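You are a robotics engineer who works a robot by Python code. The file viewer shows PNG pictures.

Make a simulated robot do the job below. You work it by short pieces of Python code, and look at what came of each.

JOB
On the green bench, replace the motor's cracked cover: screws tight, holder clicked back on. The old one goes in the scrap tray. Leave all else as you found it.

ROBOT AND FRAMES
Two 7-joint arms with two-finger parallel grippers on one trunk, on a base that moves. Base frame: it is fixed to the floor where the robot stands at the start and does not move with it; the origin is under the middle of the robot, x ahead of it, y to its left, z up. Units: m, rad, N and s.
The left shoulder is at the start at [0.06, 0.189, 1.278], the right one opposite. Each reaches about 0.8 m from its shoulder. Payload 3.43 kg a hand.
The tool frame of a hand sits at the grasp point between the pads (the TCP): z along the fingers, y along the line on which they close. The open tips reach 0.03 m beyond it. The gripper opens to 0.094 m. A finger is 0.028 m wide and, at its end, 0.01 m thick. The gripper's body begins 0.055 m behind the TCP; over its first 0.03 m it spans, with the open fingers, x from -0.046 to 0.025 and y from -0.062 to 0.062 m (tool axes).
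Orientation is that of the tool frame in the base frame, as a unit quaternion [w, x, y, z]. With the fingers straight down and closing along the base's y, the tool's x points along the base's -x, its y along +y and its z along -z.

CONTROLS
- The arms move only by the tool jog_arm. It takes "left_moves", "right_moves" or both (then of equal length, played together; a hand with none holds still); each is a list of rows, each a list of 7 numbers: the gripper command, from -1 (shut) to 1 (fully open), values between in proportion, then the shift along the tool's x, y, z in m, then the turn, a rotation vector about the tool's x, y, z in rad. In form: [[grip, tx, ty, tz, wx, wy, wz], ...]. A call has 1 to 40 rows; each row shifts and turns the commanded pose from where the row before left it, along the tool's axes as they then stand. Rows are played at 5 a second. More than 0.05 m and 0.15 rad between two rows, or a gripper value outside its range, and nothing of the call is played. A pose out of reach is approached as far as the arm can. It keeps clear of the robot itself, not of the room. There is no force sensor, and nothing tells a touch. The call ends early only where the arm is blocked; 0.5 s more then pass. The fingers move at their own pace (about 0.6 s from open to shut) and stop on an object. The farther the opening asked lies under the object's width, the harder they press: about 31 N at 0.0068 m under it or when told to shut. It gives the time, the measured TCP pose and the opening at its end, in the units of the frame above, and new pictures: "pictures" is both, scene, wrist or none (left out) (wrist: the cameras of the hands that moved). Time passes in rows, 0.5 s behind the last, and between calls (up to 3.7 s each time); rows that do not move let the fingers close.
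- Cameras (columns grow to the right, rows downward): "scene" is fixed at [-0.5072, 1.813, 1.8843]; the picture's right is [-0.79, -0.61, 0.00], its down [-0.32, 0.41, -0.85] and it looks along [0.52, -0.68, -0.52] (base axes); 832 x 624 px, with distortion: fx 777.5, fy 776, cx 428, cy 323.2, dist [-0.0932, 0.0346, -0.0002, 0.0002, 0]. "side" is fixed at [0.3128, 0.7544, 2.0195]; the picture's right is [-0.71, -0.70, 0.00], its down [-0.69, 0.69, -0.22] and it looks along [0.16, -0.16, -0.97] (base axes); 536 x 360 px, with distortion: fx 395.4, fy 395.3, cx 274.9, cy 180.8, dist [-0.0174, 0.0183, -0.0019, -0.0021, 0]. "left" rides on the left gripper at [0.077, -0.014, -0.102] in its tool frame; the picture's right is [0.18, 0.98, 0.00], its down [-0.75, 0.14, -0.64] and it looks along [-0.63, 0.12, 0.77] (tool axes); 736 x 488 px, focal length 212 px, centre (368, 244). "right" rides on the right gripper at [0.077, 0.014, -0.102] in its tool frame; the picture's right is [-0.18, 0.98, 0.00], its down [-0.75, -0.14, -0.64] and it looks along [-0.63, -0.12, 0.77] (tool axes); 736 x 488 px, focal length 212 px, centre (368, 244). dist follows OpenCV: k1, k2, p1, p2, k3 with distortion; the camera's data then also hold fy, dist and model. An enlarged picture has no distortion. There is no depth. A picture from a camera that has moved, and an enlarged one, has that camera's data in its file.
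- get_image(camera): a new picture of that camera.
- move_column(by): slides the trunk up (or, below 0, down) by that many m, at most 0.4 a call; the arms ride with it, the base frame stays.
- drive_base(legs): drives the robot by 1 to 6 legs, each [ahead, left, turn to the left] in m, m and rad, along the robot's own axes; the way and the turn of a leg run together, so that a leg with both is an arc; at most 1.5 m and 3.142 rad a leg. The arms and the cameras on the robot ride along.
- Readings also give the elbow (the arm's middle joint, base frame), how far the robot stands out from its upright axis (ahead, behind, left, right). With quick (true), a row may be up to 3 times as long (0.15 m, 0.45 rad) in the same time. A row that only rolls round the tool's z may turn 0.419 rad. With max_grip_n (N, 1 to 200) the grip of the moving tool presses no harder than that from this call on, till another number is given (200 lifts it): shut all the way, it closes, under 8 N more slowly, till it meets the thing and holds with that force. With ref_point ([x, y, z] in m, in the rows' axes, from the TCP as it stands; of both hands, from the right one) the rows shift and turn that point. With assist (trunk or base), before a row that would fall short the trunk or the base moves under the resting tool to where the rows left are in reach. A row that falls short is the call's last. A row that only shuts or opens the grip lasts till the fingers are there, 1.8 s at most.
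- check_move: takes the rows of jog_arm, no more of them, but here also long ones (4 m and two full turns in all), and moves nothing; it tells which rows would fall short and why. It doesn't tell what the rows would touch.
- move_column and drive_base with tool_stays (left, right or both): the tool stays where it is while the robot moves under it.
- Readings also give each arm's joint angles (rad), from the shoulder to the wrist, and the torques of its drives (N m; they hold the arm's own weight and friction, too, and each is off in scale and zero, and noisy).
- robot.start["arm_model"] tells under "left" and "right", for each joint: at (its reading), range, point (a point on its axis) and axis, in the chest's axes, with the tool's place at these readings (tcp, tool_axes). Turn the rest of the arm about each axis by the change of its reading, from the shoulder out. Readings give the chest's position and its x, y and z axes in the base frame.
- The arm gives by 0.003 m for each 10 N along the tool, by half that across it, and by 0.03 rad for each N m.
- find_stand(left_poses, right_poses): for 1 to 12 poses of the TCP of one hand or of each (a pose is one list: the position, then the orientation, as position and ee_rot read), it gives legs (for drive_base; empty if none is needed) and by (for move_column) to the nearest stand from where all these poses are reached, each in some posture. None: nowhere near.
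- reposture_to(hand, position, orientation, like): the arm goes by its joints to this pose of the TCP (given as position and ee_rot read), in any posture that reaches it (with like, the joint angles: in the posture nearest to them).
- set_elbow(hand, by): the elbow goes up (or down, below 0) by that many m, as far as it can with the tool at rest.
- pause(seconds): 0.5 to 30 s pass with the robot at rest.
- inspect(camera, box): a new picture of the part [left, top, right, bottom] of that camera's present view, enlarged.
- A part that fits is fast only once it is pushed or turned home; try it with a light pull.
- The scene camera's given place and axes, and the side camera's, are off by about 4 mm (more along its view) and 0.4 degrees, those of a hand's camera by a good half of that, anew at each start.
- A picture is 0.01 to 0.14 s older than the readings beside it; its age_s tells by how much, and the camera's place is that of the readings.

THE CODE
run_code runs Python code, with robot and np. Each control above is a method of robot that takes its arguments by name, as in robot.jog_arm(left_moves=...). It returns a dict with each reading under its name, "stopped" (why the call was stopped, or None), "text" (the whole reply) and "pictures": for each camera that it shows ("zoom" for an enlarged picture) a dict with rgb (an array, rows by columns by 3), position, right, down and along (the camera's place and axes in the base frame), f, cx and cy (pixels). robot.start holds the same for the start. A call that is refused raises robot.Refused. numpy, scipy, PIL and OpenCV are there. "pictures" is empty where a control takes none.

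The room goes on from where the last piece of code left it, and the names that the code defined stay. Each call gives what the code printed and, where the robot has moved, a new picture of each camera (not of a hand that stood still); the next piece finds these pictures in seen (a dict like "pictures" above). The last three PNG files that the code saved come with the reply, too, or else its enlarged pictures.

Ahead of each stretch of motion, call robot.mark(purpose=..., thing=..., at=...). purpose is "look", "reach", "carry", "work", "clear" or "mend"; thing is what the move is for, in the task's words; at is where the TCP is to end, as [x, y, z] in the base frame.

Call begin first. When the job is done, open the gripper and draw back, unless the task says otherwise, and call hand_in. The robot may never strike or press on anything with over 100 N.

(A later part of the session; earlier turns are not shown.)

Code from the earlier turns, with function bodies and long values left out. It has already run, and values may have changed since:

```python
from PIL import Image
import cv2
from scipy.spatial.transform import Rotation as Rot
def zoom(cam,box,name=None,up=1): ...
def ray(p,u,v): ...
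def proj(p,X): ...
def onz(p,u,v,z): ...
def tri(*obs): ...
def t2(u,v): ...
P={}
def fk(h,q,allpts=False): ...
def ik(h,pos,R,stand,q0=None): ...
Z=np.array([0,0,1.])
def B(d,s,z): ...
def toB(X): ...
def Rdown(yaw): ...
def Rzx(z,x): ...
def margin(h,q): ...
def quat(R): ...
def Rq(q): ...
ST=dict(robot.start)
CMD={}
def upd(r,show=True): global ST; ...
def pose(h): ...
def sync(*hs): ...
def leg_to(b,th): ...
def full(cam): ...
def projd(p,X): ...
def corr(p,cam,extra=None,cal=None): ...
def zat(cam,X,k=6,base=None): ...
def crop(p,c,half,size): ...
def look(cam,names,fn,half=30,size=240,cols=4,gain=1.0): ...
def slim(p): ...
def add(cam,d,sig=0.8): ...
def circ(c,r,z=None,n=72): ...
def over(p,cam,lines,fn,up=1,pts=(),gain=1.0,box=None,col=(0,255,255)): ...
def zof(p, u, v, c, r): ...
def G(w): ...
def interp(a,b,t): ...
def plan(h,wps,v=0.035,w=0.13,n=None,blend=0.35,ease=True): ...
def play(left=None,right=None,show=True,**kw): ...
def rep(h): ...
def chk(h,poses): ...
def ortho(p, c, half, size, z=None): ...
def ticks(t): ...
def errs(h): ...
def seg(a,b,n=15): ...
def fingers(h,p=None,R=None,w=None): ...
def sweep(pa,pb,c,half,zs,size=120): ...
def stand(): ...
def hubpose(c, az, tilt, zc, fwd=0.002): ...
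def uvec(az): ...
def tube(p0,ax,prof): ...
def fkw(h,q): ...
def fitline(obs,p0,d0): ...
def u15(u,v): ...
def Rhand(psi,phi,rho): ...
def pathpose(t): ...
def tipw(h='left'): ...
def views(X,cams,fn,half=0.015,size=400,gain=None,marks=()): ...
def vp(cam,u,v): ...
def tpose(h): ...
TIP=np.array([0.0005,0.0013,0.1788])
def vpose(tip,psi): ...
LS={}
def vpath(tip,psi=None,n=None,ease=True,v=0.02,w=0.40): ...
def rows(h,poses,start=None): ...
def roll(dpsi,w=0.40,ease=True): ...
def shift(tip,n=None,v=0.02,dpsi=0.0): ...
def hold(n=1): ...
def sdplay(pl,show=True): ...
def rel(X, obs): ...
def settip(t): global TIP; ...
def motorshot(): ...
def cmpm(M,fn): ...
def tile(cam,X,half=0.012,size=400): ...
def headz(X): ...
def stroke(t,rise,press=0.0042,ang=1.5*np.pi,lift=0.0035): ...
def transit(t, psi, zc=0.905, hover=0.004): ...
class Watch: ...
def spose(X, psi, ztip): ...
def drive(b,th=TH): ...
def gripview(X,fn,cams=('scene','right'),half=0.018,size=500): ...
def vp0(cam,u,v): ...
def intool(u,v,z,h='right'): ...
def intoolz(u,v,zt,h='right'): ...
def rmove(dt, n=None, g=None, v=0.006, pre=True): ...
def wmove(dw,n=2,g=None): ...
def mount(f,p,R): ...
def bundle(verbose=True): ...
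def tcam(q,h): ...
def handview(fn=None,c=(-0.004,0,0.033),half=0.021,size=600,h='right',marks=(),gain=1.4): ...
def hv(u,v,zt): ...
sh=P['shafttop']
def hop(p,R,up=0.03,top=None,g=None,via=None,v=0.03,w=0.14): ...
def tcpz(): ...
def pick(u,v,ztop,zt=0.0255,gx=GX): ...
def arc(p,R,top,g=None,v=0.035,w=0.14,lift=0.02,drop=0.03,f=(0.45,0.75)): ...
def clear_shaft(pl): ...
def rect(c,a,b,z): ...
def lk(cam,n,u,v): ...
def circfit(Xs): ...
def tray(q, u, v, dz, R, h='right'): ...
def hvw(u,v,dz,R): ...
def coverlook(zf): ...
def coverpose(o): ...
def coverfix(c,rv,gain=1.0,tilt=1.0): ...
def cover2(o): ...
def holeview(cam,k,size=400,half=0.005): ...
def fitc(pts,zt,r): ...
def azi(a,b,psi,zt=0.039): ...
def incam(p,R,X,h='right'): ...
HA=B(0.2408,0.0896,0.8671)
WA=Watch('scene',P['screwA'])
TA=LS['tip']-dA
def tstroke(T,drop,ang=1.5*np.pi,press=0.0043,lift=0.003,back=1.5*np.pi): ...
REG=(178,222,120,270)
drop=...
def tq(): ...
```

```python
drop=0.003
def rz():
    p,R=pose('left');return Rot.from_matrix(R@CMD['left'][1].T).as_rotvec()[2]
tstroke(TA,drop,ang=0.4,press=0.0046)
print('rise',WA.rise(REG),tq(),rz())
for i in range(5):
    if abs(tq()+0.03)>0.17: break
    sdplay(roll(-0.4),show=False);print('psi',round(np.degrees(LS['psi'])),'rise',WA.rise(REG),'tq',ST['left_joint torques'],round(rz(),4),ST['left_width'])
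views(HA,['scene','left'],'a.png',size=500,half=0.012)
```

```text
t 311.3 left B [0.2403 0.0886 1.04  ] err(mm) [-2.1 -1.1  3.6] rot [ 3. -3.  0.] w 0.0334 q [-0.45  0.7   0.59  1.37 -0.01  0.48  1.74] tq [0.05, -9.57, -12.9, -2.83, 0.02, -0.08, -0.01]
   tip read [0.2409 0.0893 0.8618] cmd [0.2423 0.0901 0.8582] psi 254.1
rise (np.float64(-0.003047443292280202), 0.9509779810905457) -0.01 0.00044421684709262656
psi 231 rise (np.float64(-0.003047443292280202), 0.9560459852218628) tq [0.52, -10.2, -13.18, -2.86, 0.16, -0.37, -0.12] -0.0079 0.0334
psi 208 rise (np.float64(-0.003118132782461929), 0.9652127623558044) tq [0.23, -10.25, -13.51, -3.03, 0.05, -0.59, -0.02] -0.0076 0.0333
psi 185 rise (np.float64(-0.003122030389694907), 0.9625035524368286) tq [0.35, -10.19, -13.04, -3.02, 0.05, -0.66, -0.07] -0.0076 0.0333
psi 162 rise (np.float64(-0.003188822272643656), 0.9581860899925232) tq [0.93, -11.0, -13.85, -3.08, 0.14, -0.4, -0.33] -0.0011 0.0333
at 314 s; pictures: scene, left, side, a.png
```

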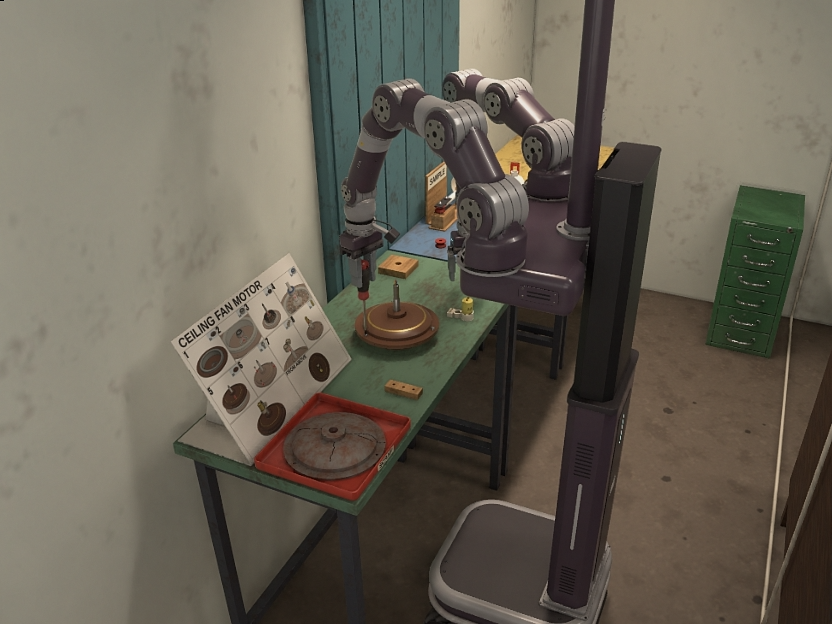

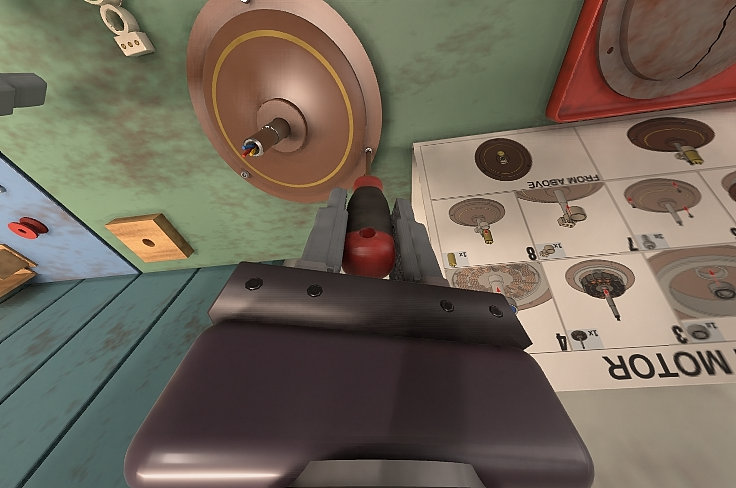

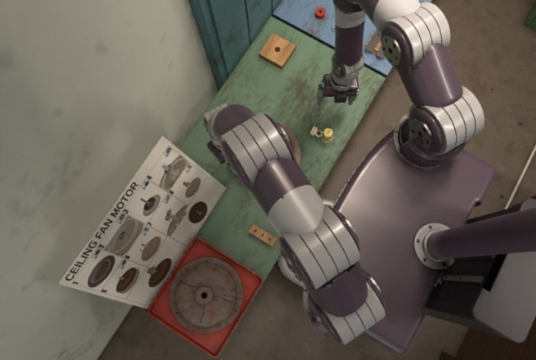

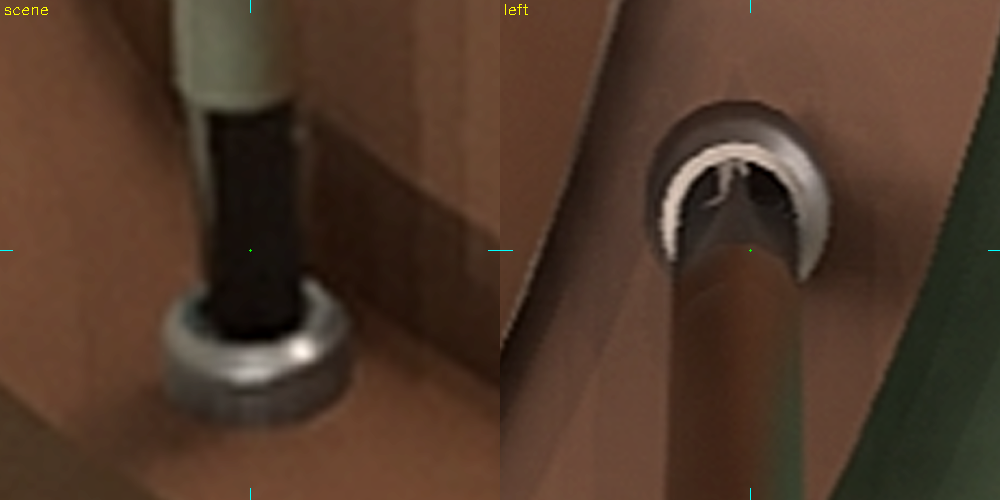

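```python
M0=motorshot()
def hshot(): return handview(None,c=(0,0,0.0),half=0.03,size=400,h='left',gain=1.3)
H0=hshot()
sdplay(roll(-0.15),show=False);print('psi',round(np.degrees(LS['psi'])),'rise',WA.rise(REG),'tq',ST['left_joint torques'],round(rz(),4),ST['left_width'])
views(HA,['scene','left'],'a.png',size=500,half=0.012)
Image.fromarray(np.hstack([H0,hshot()])).save('b.png')
```

```text
psi 154 rise (np.float64(-0.003188822272643656), 0.9577315449714661) tq [-0.03, -10.41, -13.26, -3.07, -0.03, -0.8, -0.17] -0.0015 0.0333
at 315 s; pictures: scene, left, side, a.png, b.png
```

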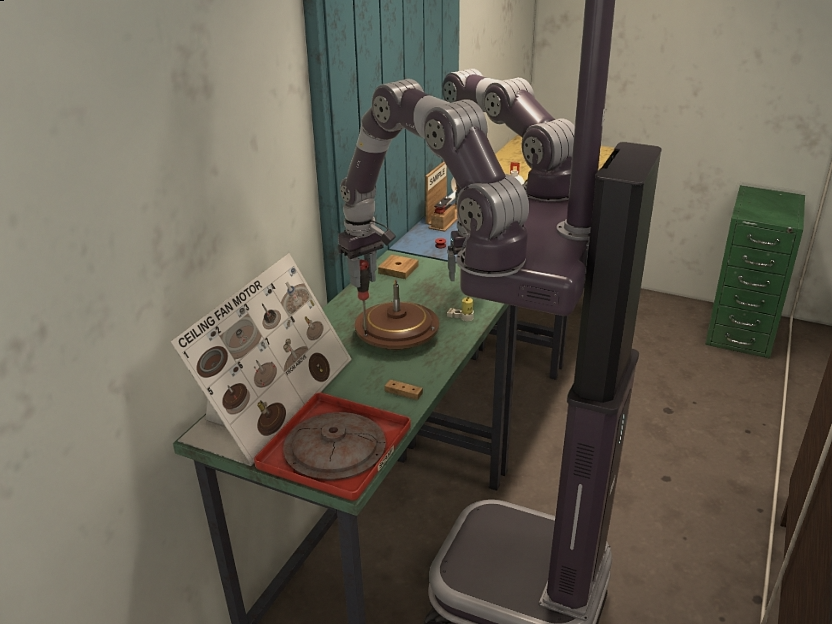

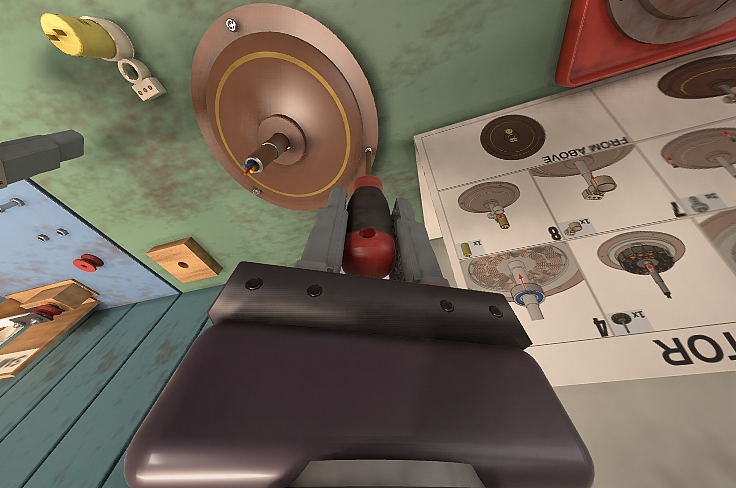

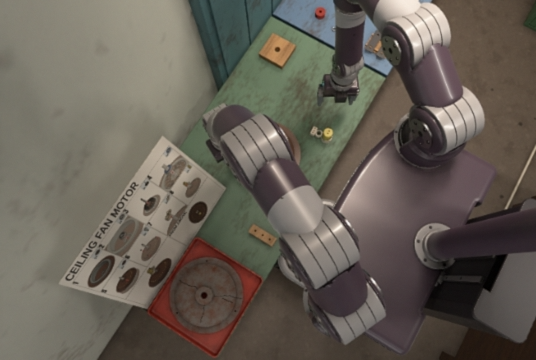

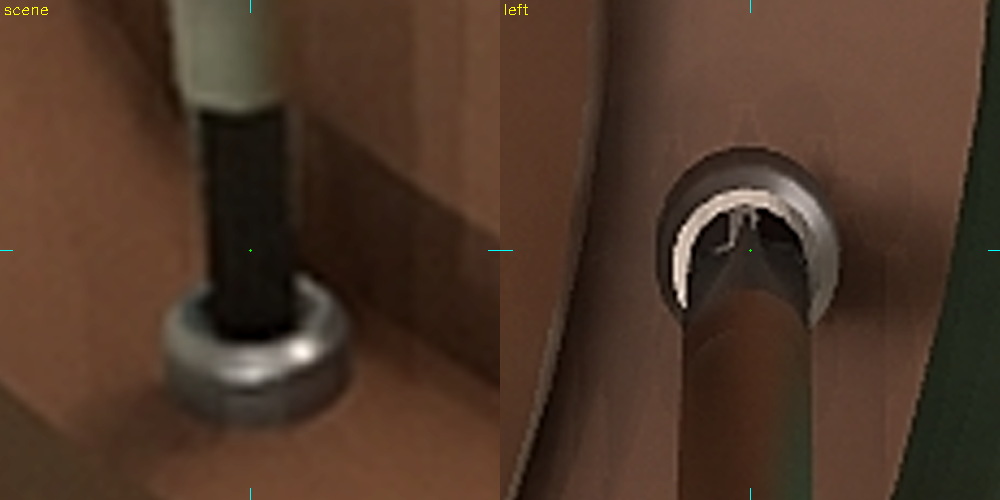

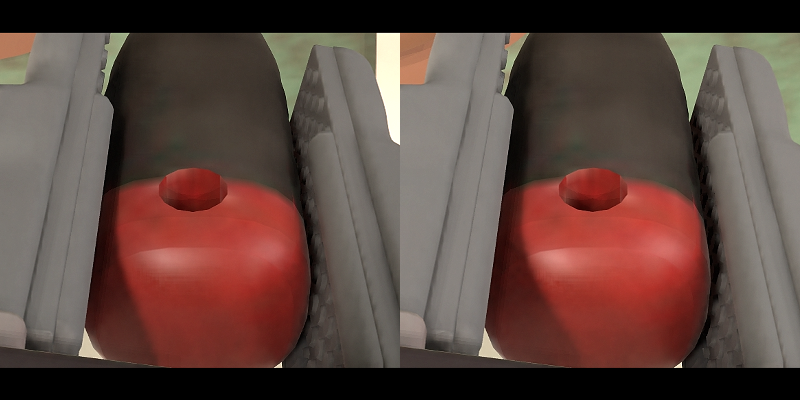

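```python
def tipshot(size=300,half=0.007): return handview(None,c=TIP-np.array([0,0,0.003]),half=half,size=size,h='left',gain=1.5)
def sshot(X,size=300,half=0.009): return np.clip(tile('scene',X,half,size)*1.5,0,255).astype(np.uint8)
S=[np.vstack([tipshot(),sshot(HA)])]
for i in range(3):
    sdplay(roll(-0.2),show=False);print('psi',round(np.degrees(LS['psi'])),'rise',WA.rise(REG),'tq',ST['left_joint torques'],round(rz(),4),ST['left_width'],toB(tipw()))
    S.append(np.vstack([tipshot(),sshot(HA)]))
    if tq()<-0.55: break
Image.fromarray(np.hstack(S)).save('a.png')
```

```text
psi 142 rise (np.float64(-0.003188822272643656), 0.9586244821548462) tq [-0.09, -10.0, -13.63, -3.33, -0.16, -0.63, -0.26] 0.0058 0.0333 [0.2406 0.0897 0.86  ]
psi 131 rise (np.float64(-0.003188822272643656), 0.9592427611351013) tq [-0.47, -9.78, -12.97, -2.89, -0.14, -0.45, -0.22] 0.0048 0.0333 [0.2399 0.0886 0.86  ]
psi 119 rise (np.float64(-0.003188822272643656), 0.9582722187042236) tq [-0.39, -10.27, -13.86, -3.4, -0.09, -0.87, -0.37] 0.0122 0.0334 [0.2409 0.0885 0.8604]
at 317 s; pictures: scene, left, side, a.png
```

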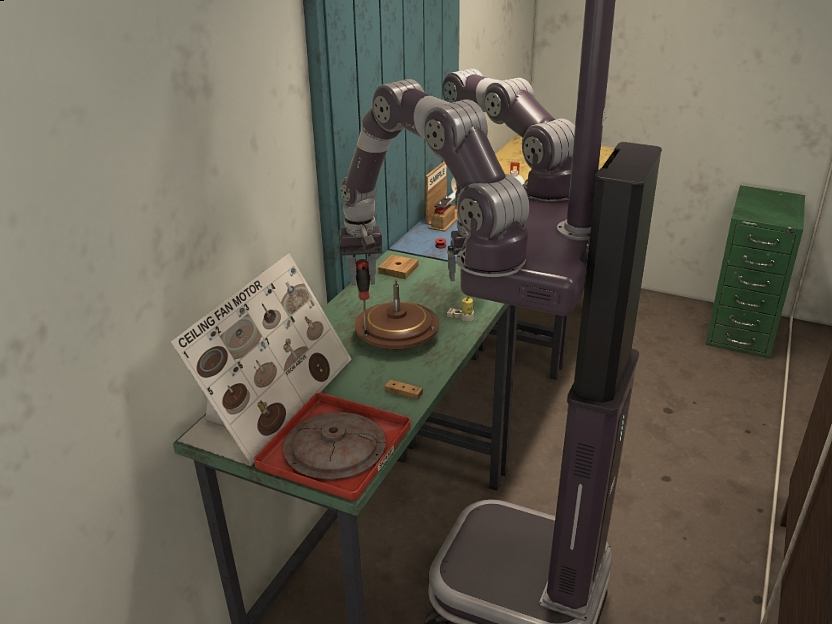

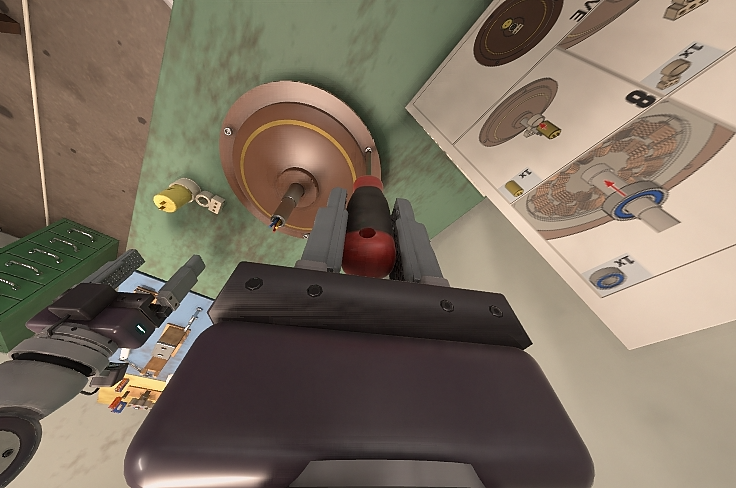

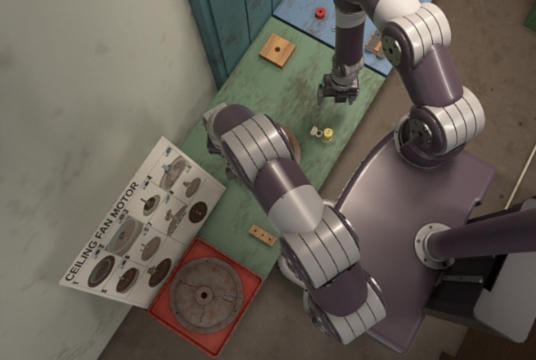

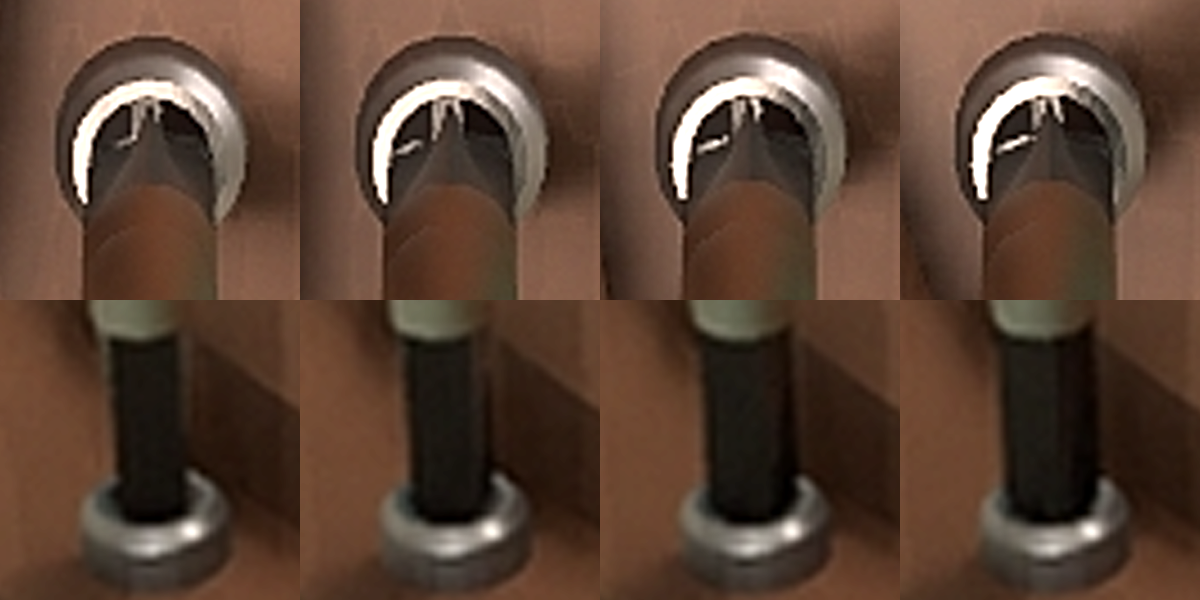

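```python
S=[]
for i in range(2):
    sdplay(roll(-0.2),show=False);print('psi',round(np.degrees(LS['psi'])),'rise',WA.rise(REG),'tq',ST['left_joint torques'],round(rz(),4),ST['left_width'],toB(tipw()))
    S.append(np.vstack([tipshot(),sshot(HA),cv2.resize(hshot(),(300,300))]))
    if tq()<-0.6: break
Image.fromarray(np.hstack(S)).save('a.png')
```

```text
psi 108 rise (np.float64(-0.003188822272643656), 0.9596037864685059) tq [-0.19, -9.62, -12.76, -2.84, -0.16, -0.13, -0.65] 0.0055 0.0334 [0.2398 0.0912 0.8608]
at 317 s; pictures: scene, left, side, a.png
```

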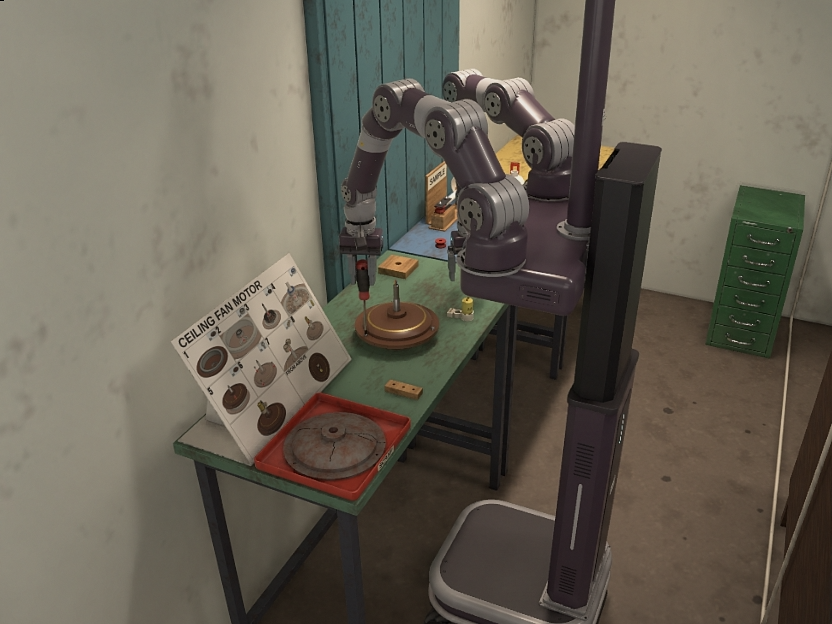

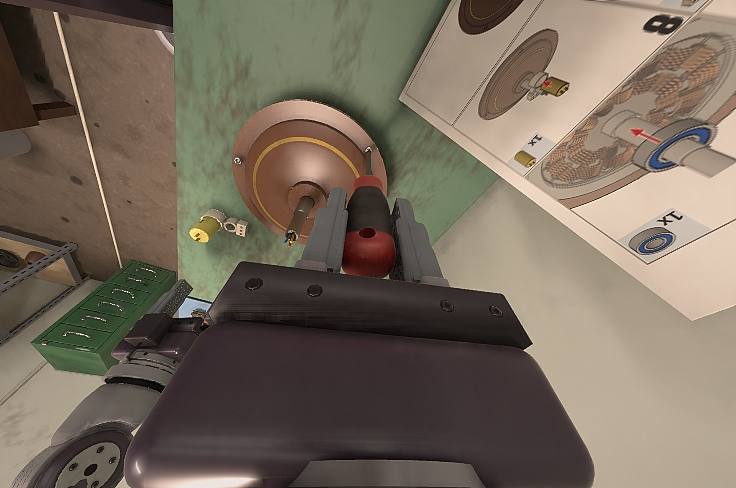

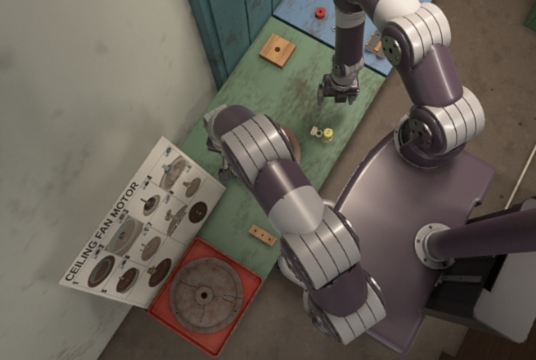

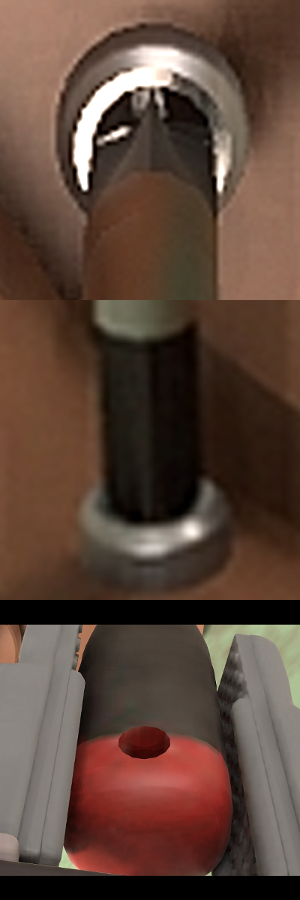

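```python
sdplay(roll(-0.1),show=False);print('psi',round(np.degrees(LS['psi'])),'rise',WA.rise(REG),'tq',ST['left_joint torques'],round(rz(),4),ST['left_width'],toB(tipw()))
S.append(np.vstack([tipshot(),sshot(HA),cv2.resize(hshot(),(300,300))]))
Image.fromarray(np.hstack(S)).save('a.png')
```

```text
psi 102 rise (np.float64(-0.0030357504705812682), 0.9586150646209717) tq [-0.16, -10.48, -14.17, -3.18, -0.17, -0.13, -0.61] 0.0077 0.0334 [0.2409 0.089  0.8599]
at 318 s; pictures: scene, left, side, a.png
```

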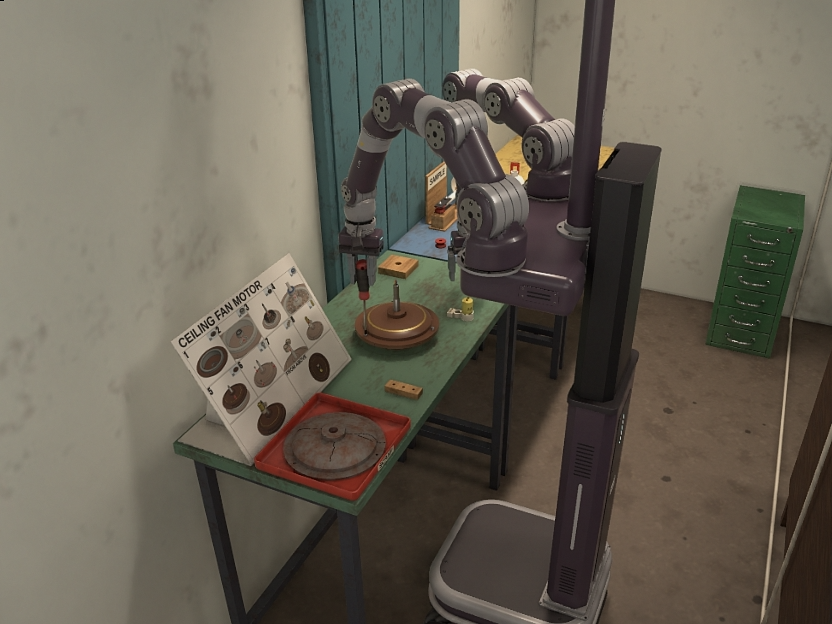

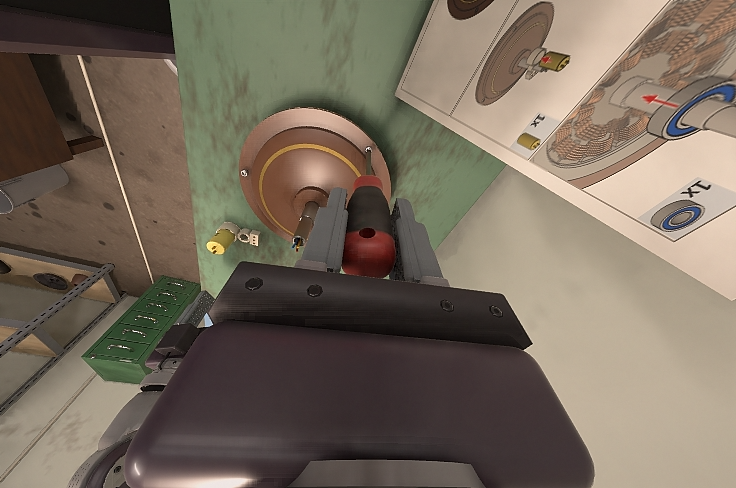

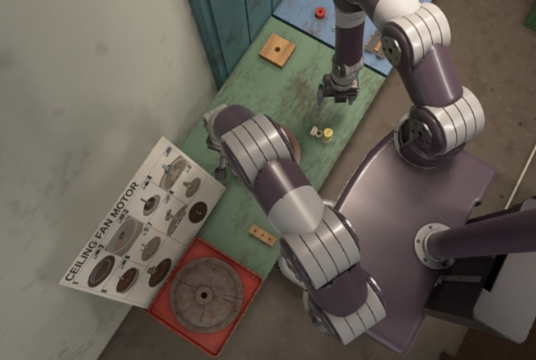

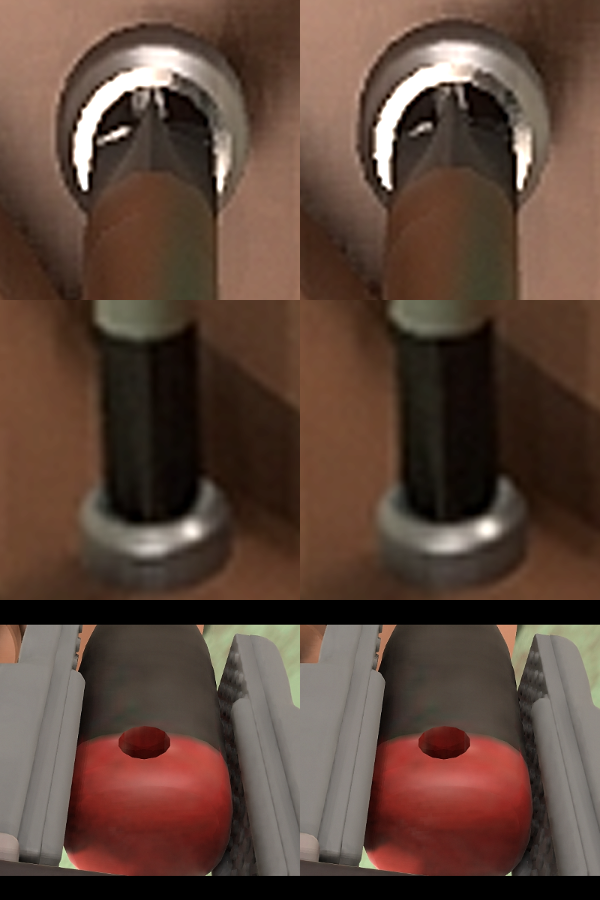

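```python
M1=motorshot();cmpm(M1,'a.png')
print(headz(P['screwB']))
views(P['looseB'],['scene'],'b.png',marks=[P['looseB']],size=500)
```

```text
(0.003207342657342657, -0.00029940119760479047, 0.7997874617576599)
at 318 s; pictures: a.png, b.png
```

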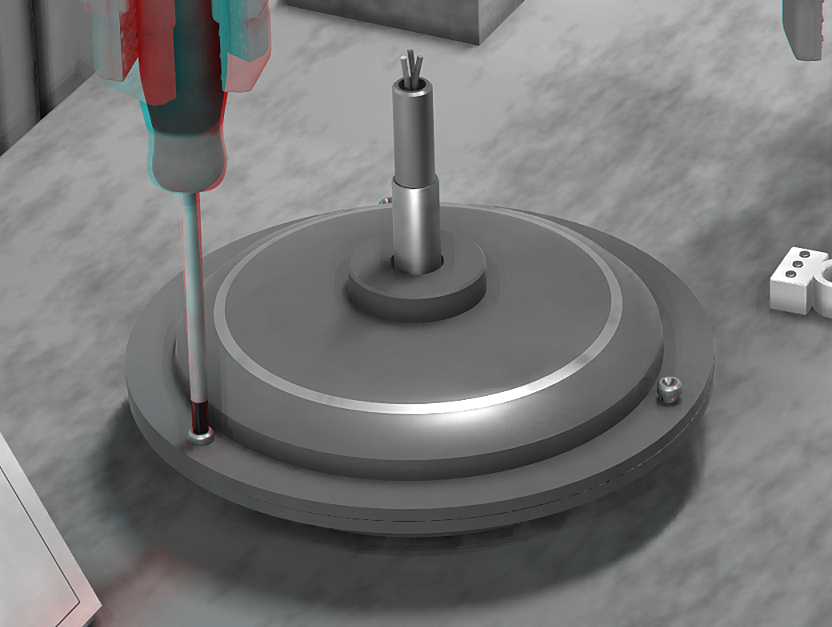

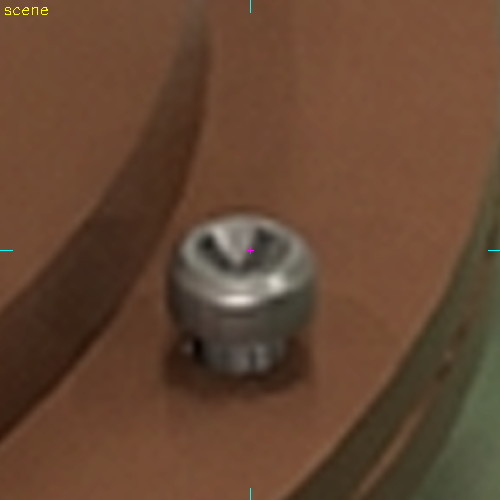

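```python
S=[S[-1]]
for i in range(2):
    sdplay(roll(-0.15),show=False);print('psi',round(np.degrees(LS['psi'])),'rise',WA.rise(REG),'tq',ST['left_joint torques'],round(rz(),4),ST['left_width'],toB(tipw()))
    S.append(np.vstack([tipshot(),sshot(HA),cv2.resize(hshot(),(300,300))]))
    if tq()<-0.9 or tq()>-0.4: break
Image.fromarray(np.hstack(S)).save('a.png');cmpm(motorshot(),'b.png')
```

```text
psi 94 rise (np.float64(-0.0030318528633482907), 0.9628244638442993) tq [-0.32, -10.86, -14.2, -3.13, -0.27, -0.13, -0.66] 0.0051 0.0334 [0.2412 0.0898 0.8599]
psi 85 rise (np.float64(-0.001975940677843491), 0.9593946933746338) tq [-0.22, -10.13, -12.55, -2.05, -0.14, 0.81, -0.67] -0.0002 0.0334 [0.2415 0.0886 0.8607]
at 320 s; pictures: scene, left, side, a.png, b.png
```

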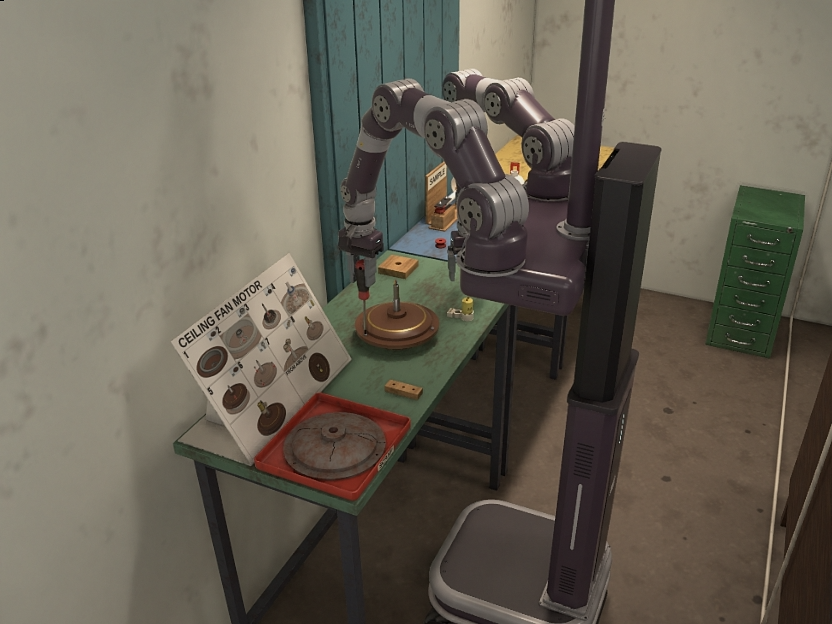

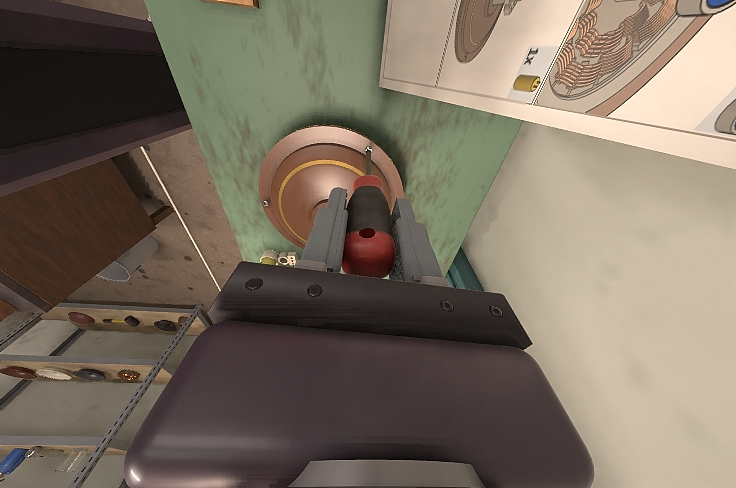

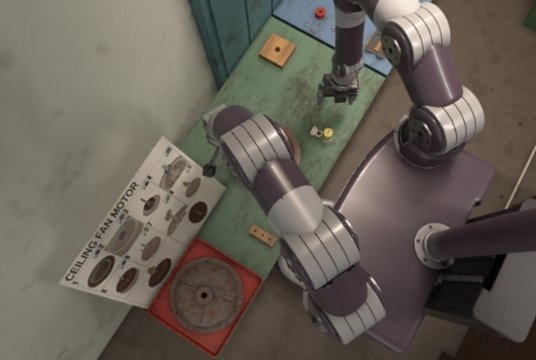

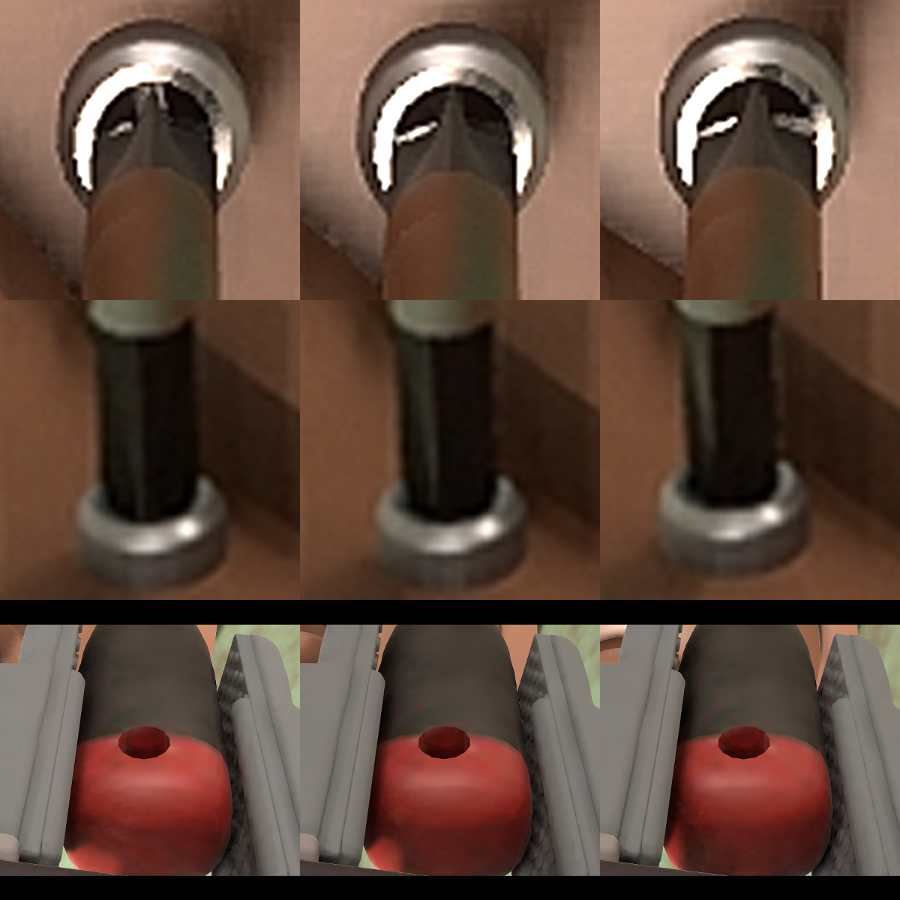

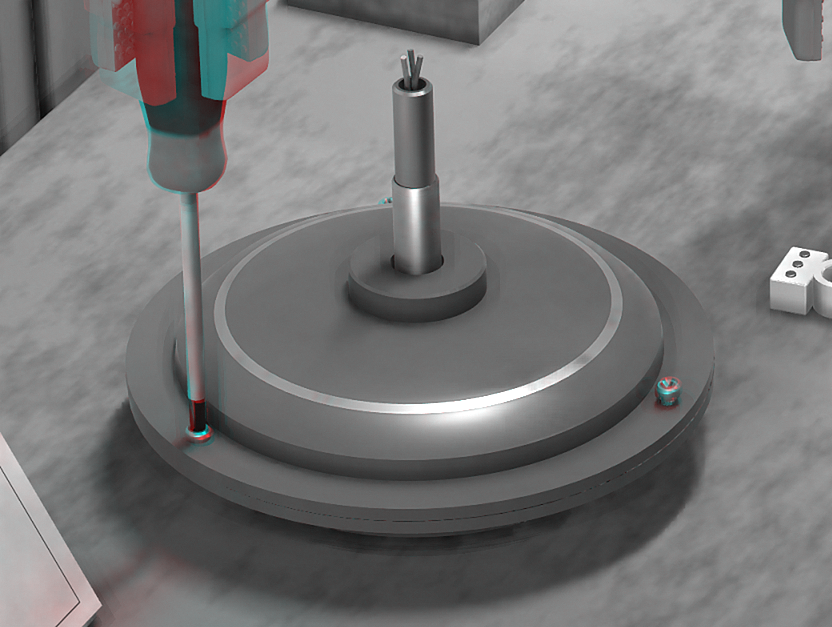

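```python
S=[S[-1]]
sdplay(roll(-0.12),show=False);print('psi',round(np.degrees(LS['psi'])),'rise',WA.rise(REG),'tq',ST['left_joint torques'],round(rz(),4),ST['left_width'],toB(tipw()))
S.append(np.vstack([tipshot(),sshot(HA),cv2.resize(hshot(),(300,300))]))
Image.fromarray(np.hstack(S)).save('a.png');cmpm(motorshot(),'b.png')
r=robot.get_image(camera='left');print([k for k in r])
```

```text
psi 78 rise (np.float64(-0.001975940677843491), 0.9535273909568787) tq [-0.37, -9.79, -12.86, -2.46, -0.4, 0.74, -0.75] 0.0052 0.0334 [0.242  0.0888 0.8609]
['stopped', 'text', 'taken', 'pictures']
at 320 s; pictures: scene, left, side, a.png, b.png
```

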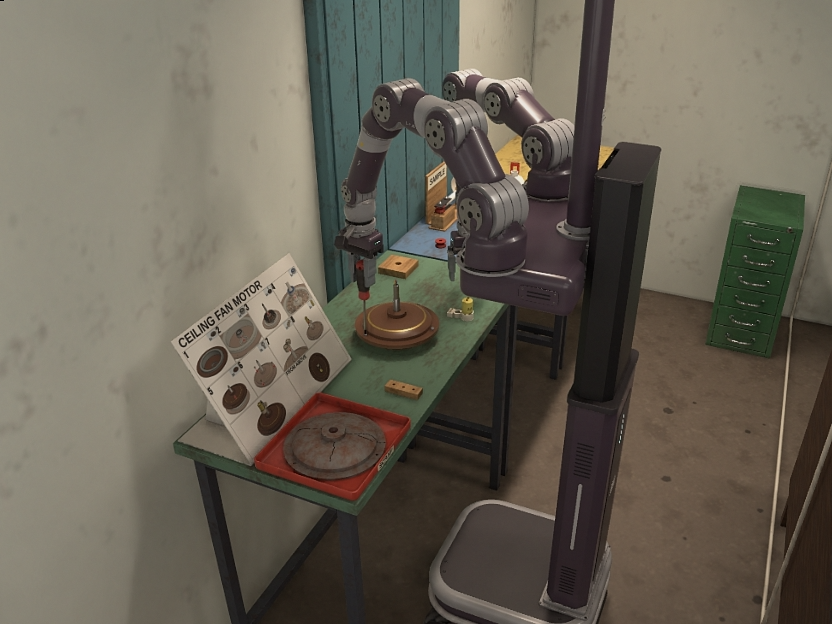

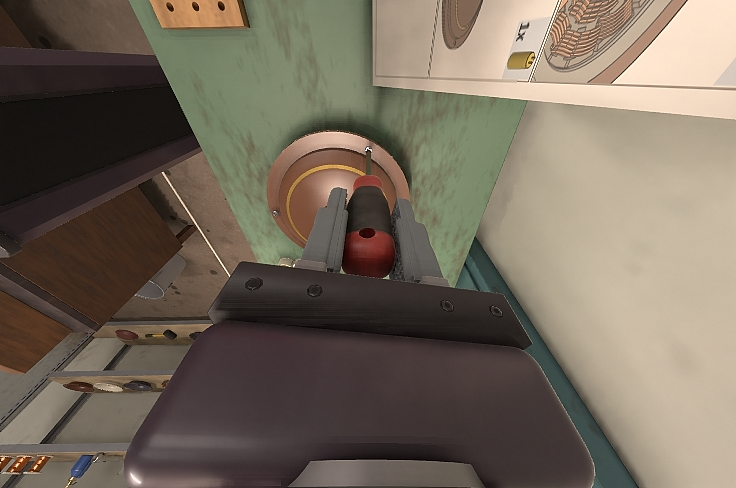

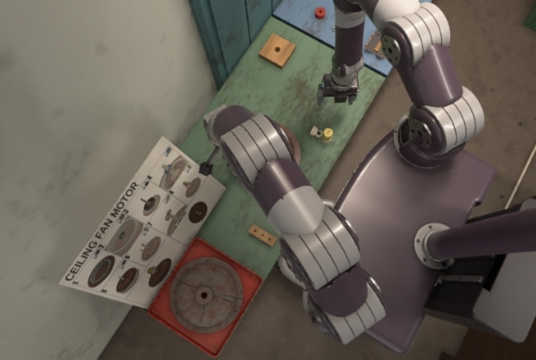

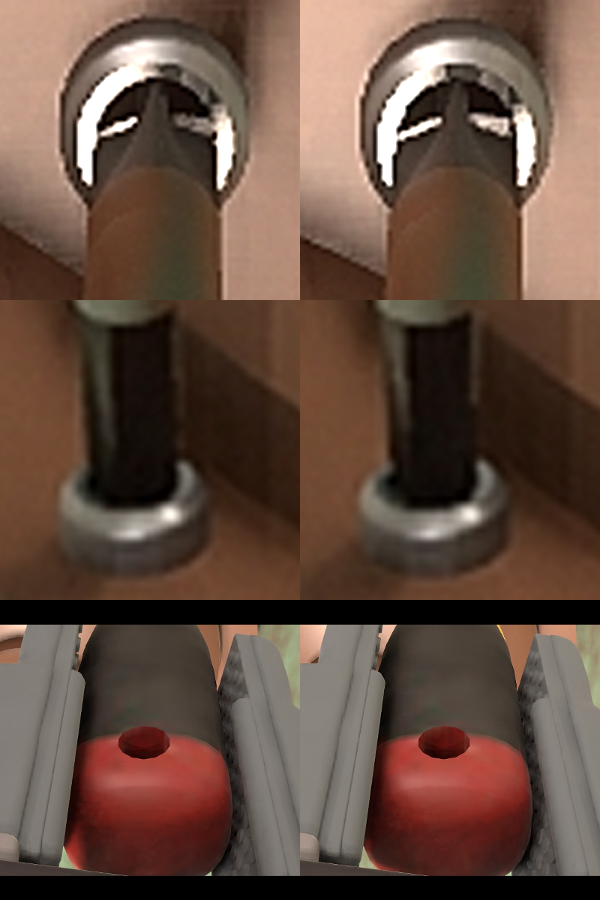

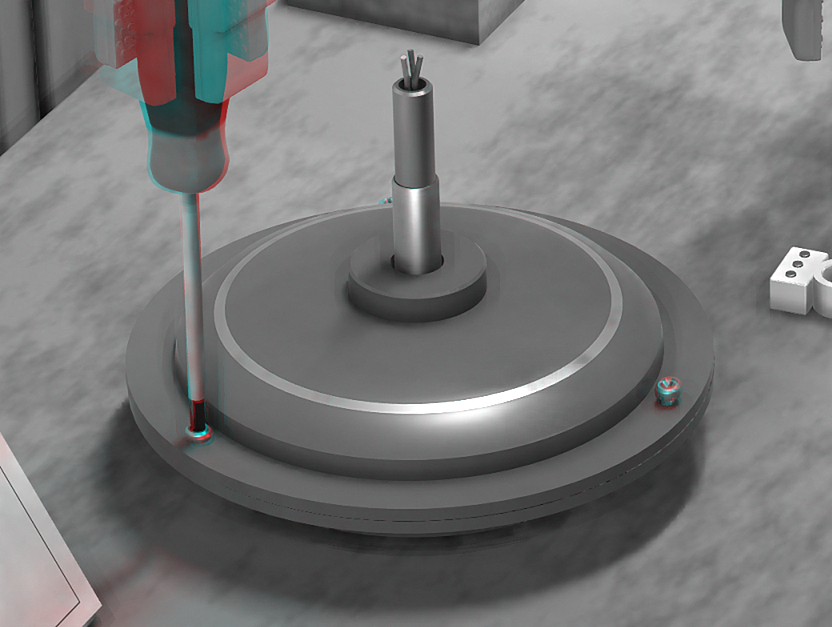

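```python
S=[S[-1]]
for i in range(2):
    sdplay(roll(-0.15),show=False);r_=WA.rise(REG);print('psi',round(np.degrees(LS['psi'])),'rise',r_,'tq',ST['left_joint torques'],round(rz(),4),ST['left_width'],toB(tipw()))
    S.append(np.vstack([tipshot(),sshot(HA),cv2.resize(hshot(),(300,300))]))
    if tq()<-0.95 or tq()>-0.55 or r_[0]>-0.001: break
Image.fromarray(np.hstack(S)).save('a.png');cmpm(motorshot(),'b.png')
```

```text
psi 70 rise (np.float64(-0.0016030051907699671), 0.9549738764762878) tq [-0.17, -10.39, -11.85, -1.72, -0.34, 0.88, -0.8] -0.0019 0.0334 [0.2419 0.088  0.8601]
psi 61 rise (np.float64(-0.0010063084114523297), 0.9544405937194824) tq [-0.52, -10.22, -12.13, -1.81, -0.56, 1.04, -0.89] 0.0047 0.0334 [0.2439 0.0863 0.8605]
at 322 s; pictures: scene, left, side, a.png, b.png
```

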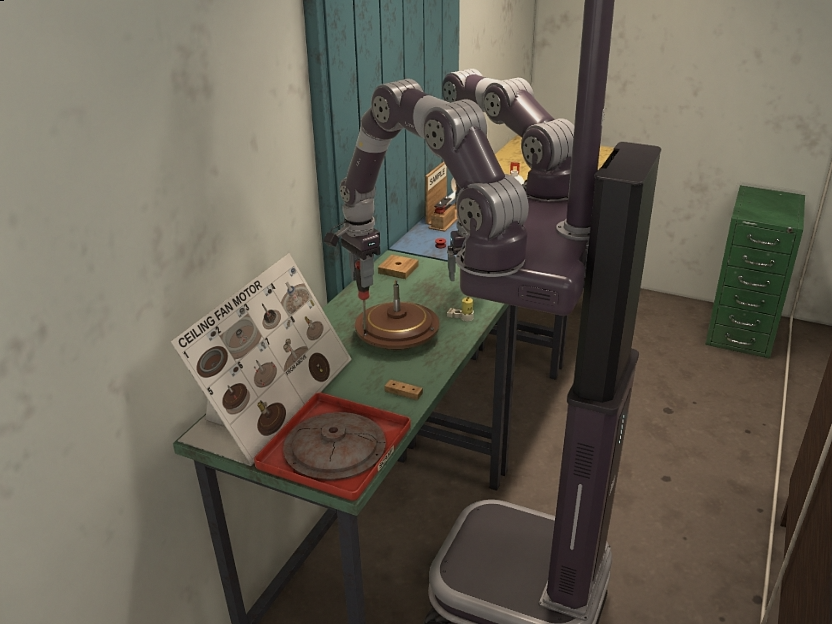

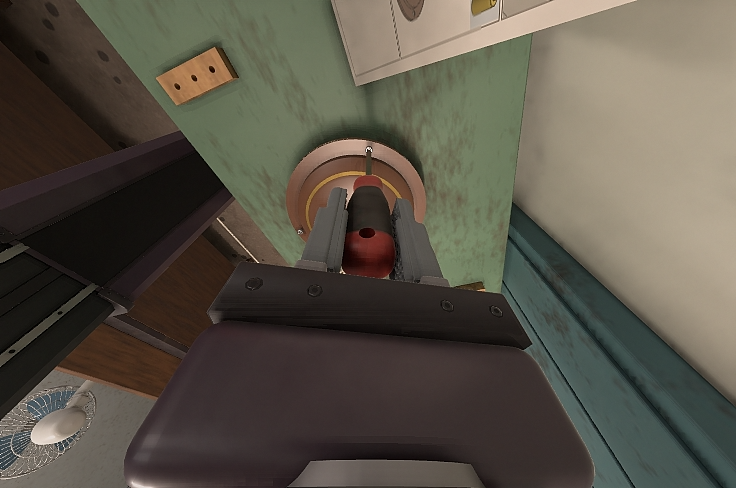

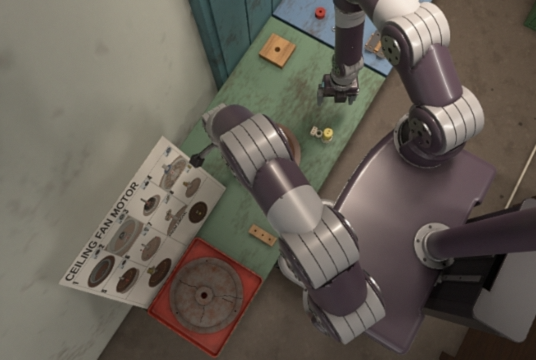

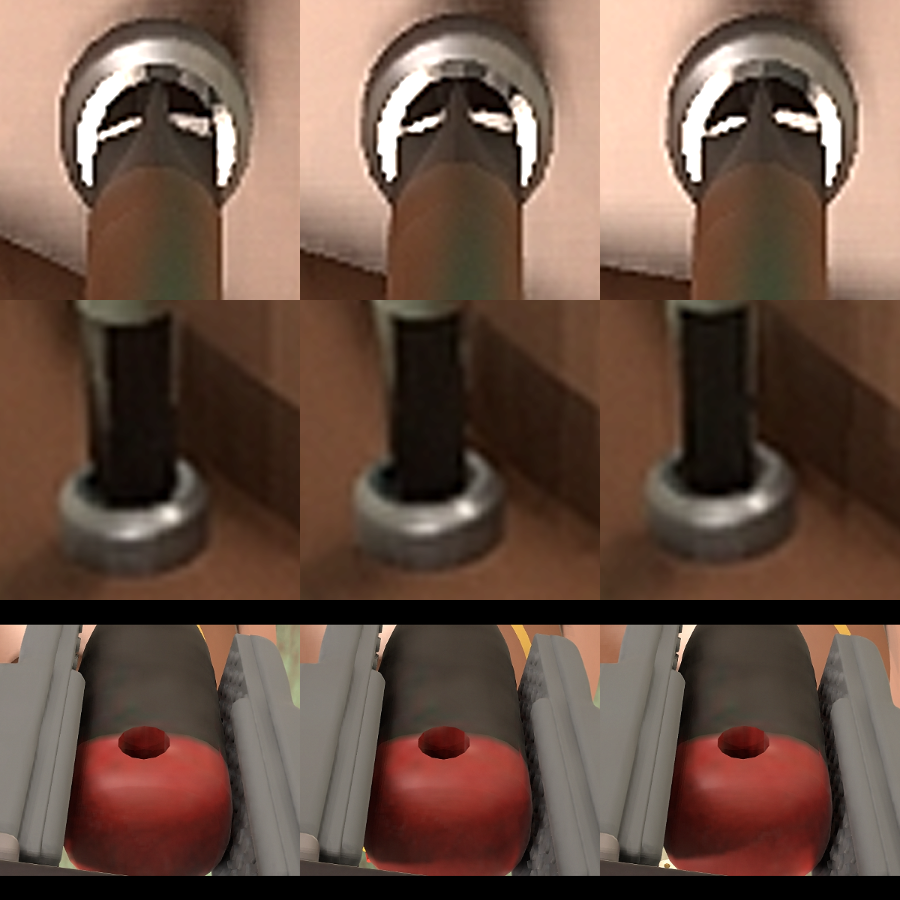

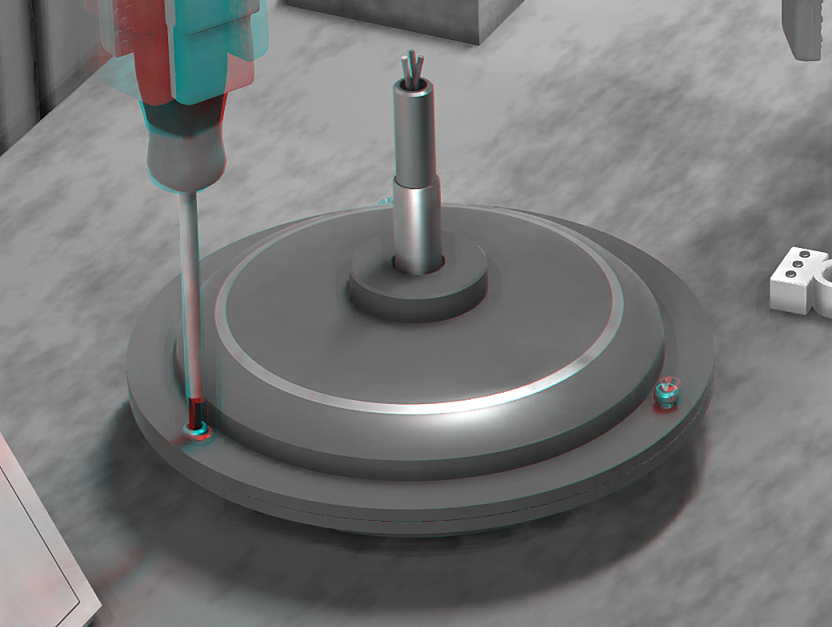

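```python
def rotm(X,deg,c=None):
    c=sh if c is None else c
    return c+Rot.from_euler('z',deg,degrees=True).apply(X-c)
HB=rotm(B(0.1002,-0.0018,0.8668),-2.0);HC=rotm(B(0.2496,-0.0778,0.8668),-2.0);HA2=rotm(B(0.2405,0.0896,0.8636),-2.0)
print(toB(HB),toB(HC))
a=views(HB,['scene','left'],None,size=400,half=0.012,marks=[HB])
b=np.hstack([views(HA2,['scene'],None,size=400,half=0.012,marks=[HA2]),views(HC,['right'],None,size=400,half=0.012,marks=[HC])])
Image.fromarray(np.vstack([a,b])).save('a.png')
```

```text
[0.1001 0.0016 0.8668] [ 0.2467 -0.0796  0.8668]
at 322 s; pictures: a.png
```

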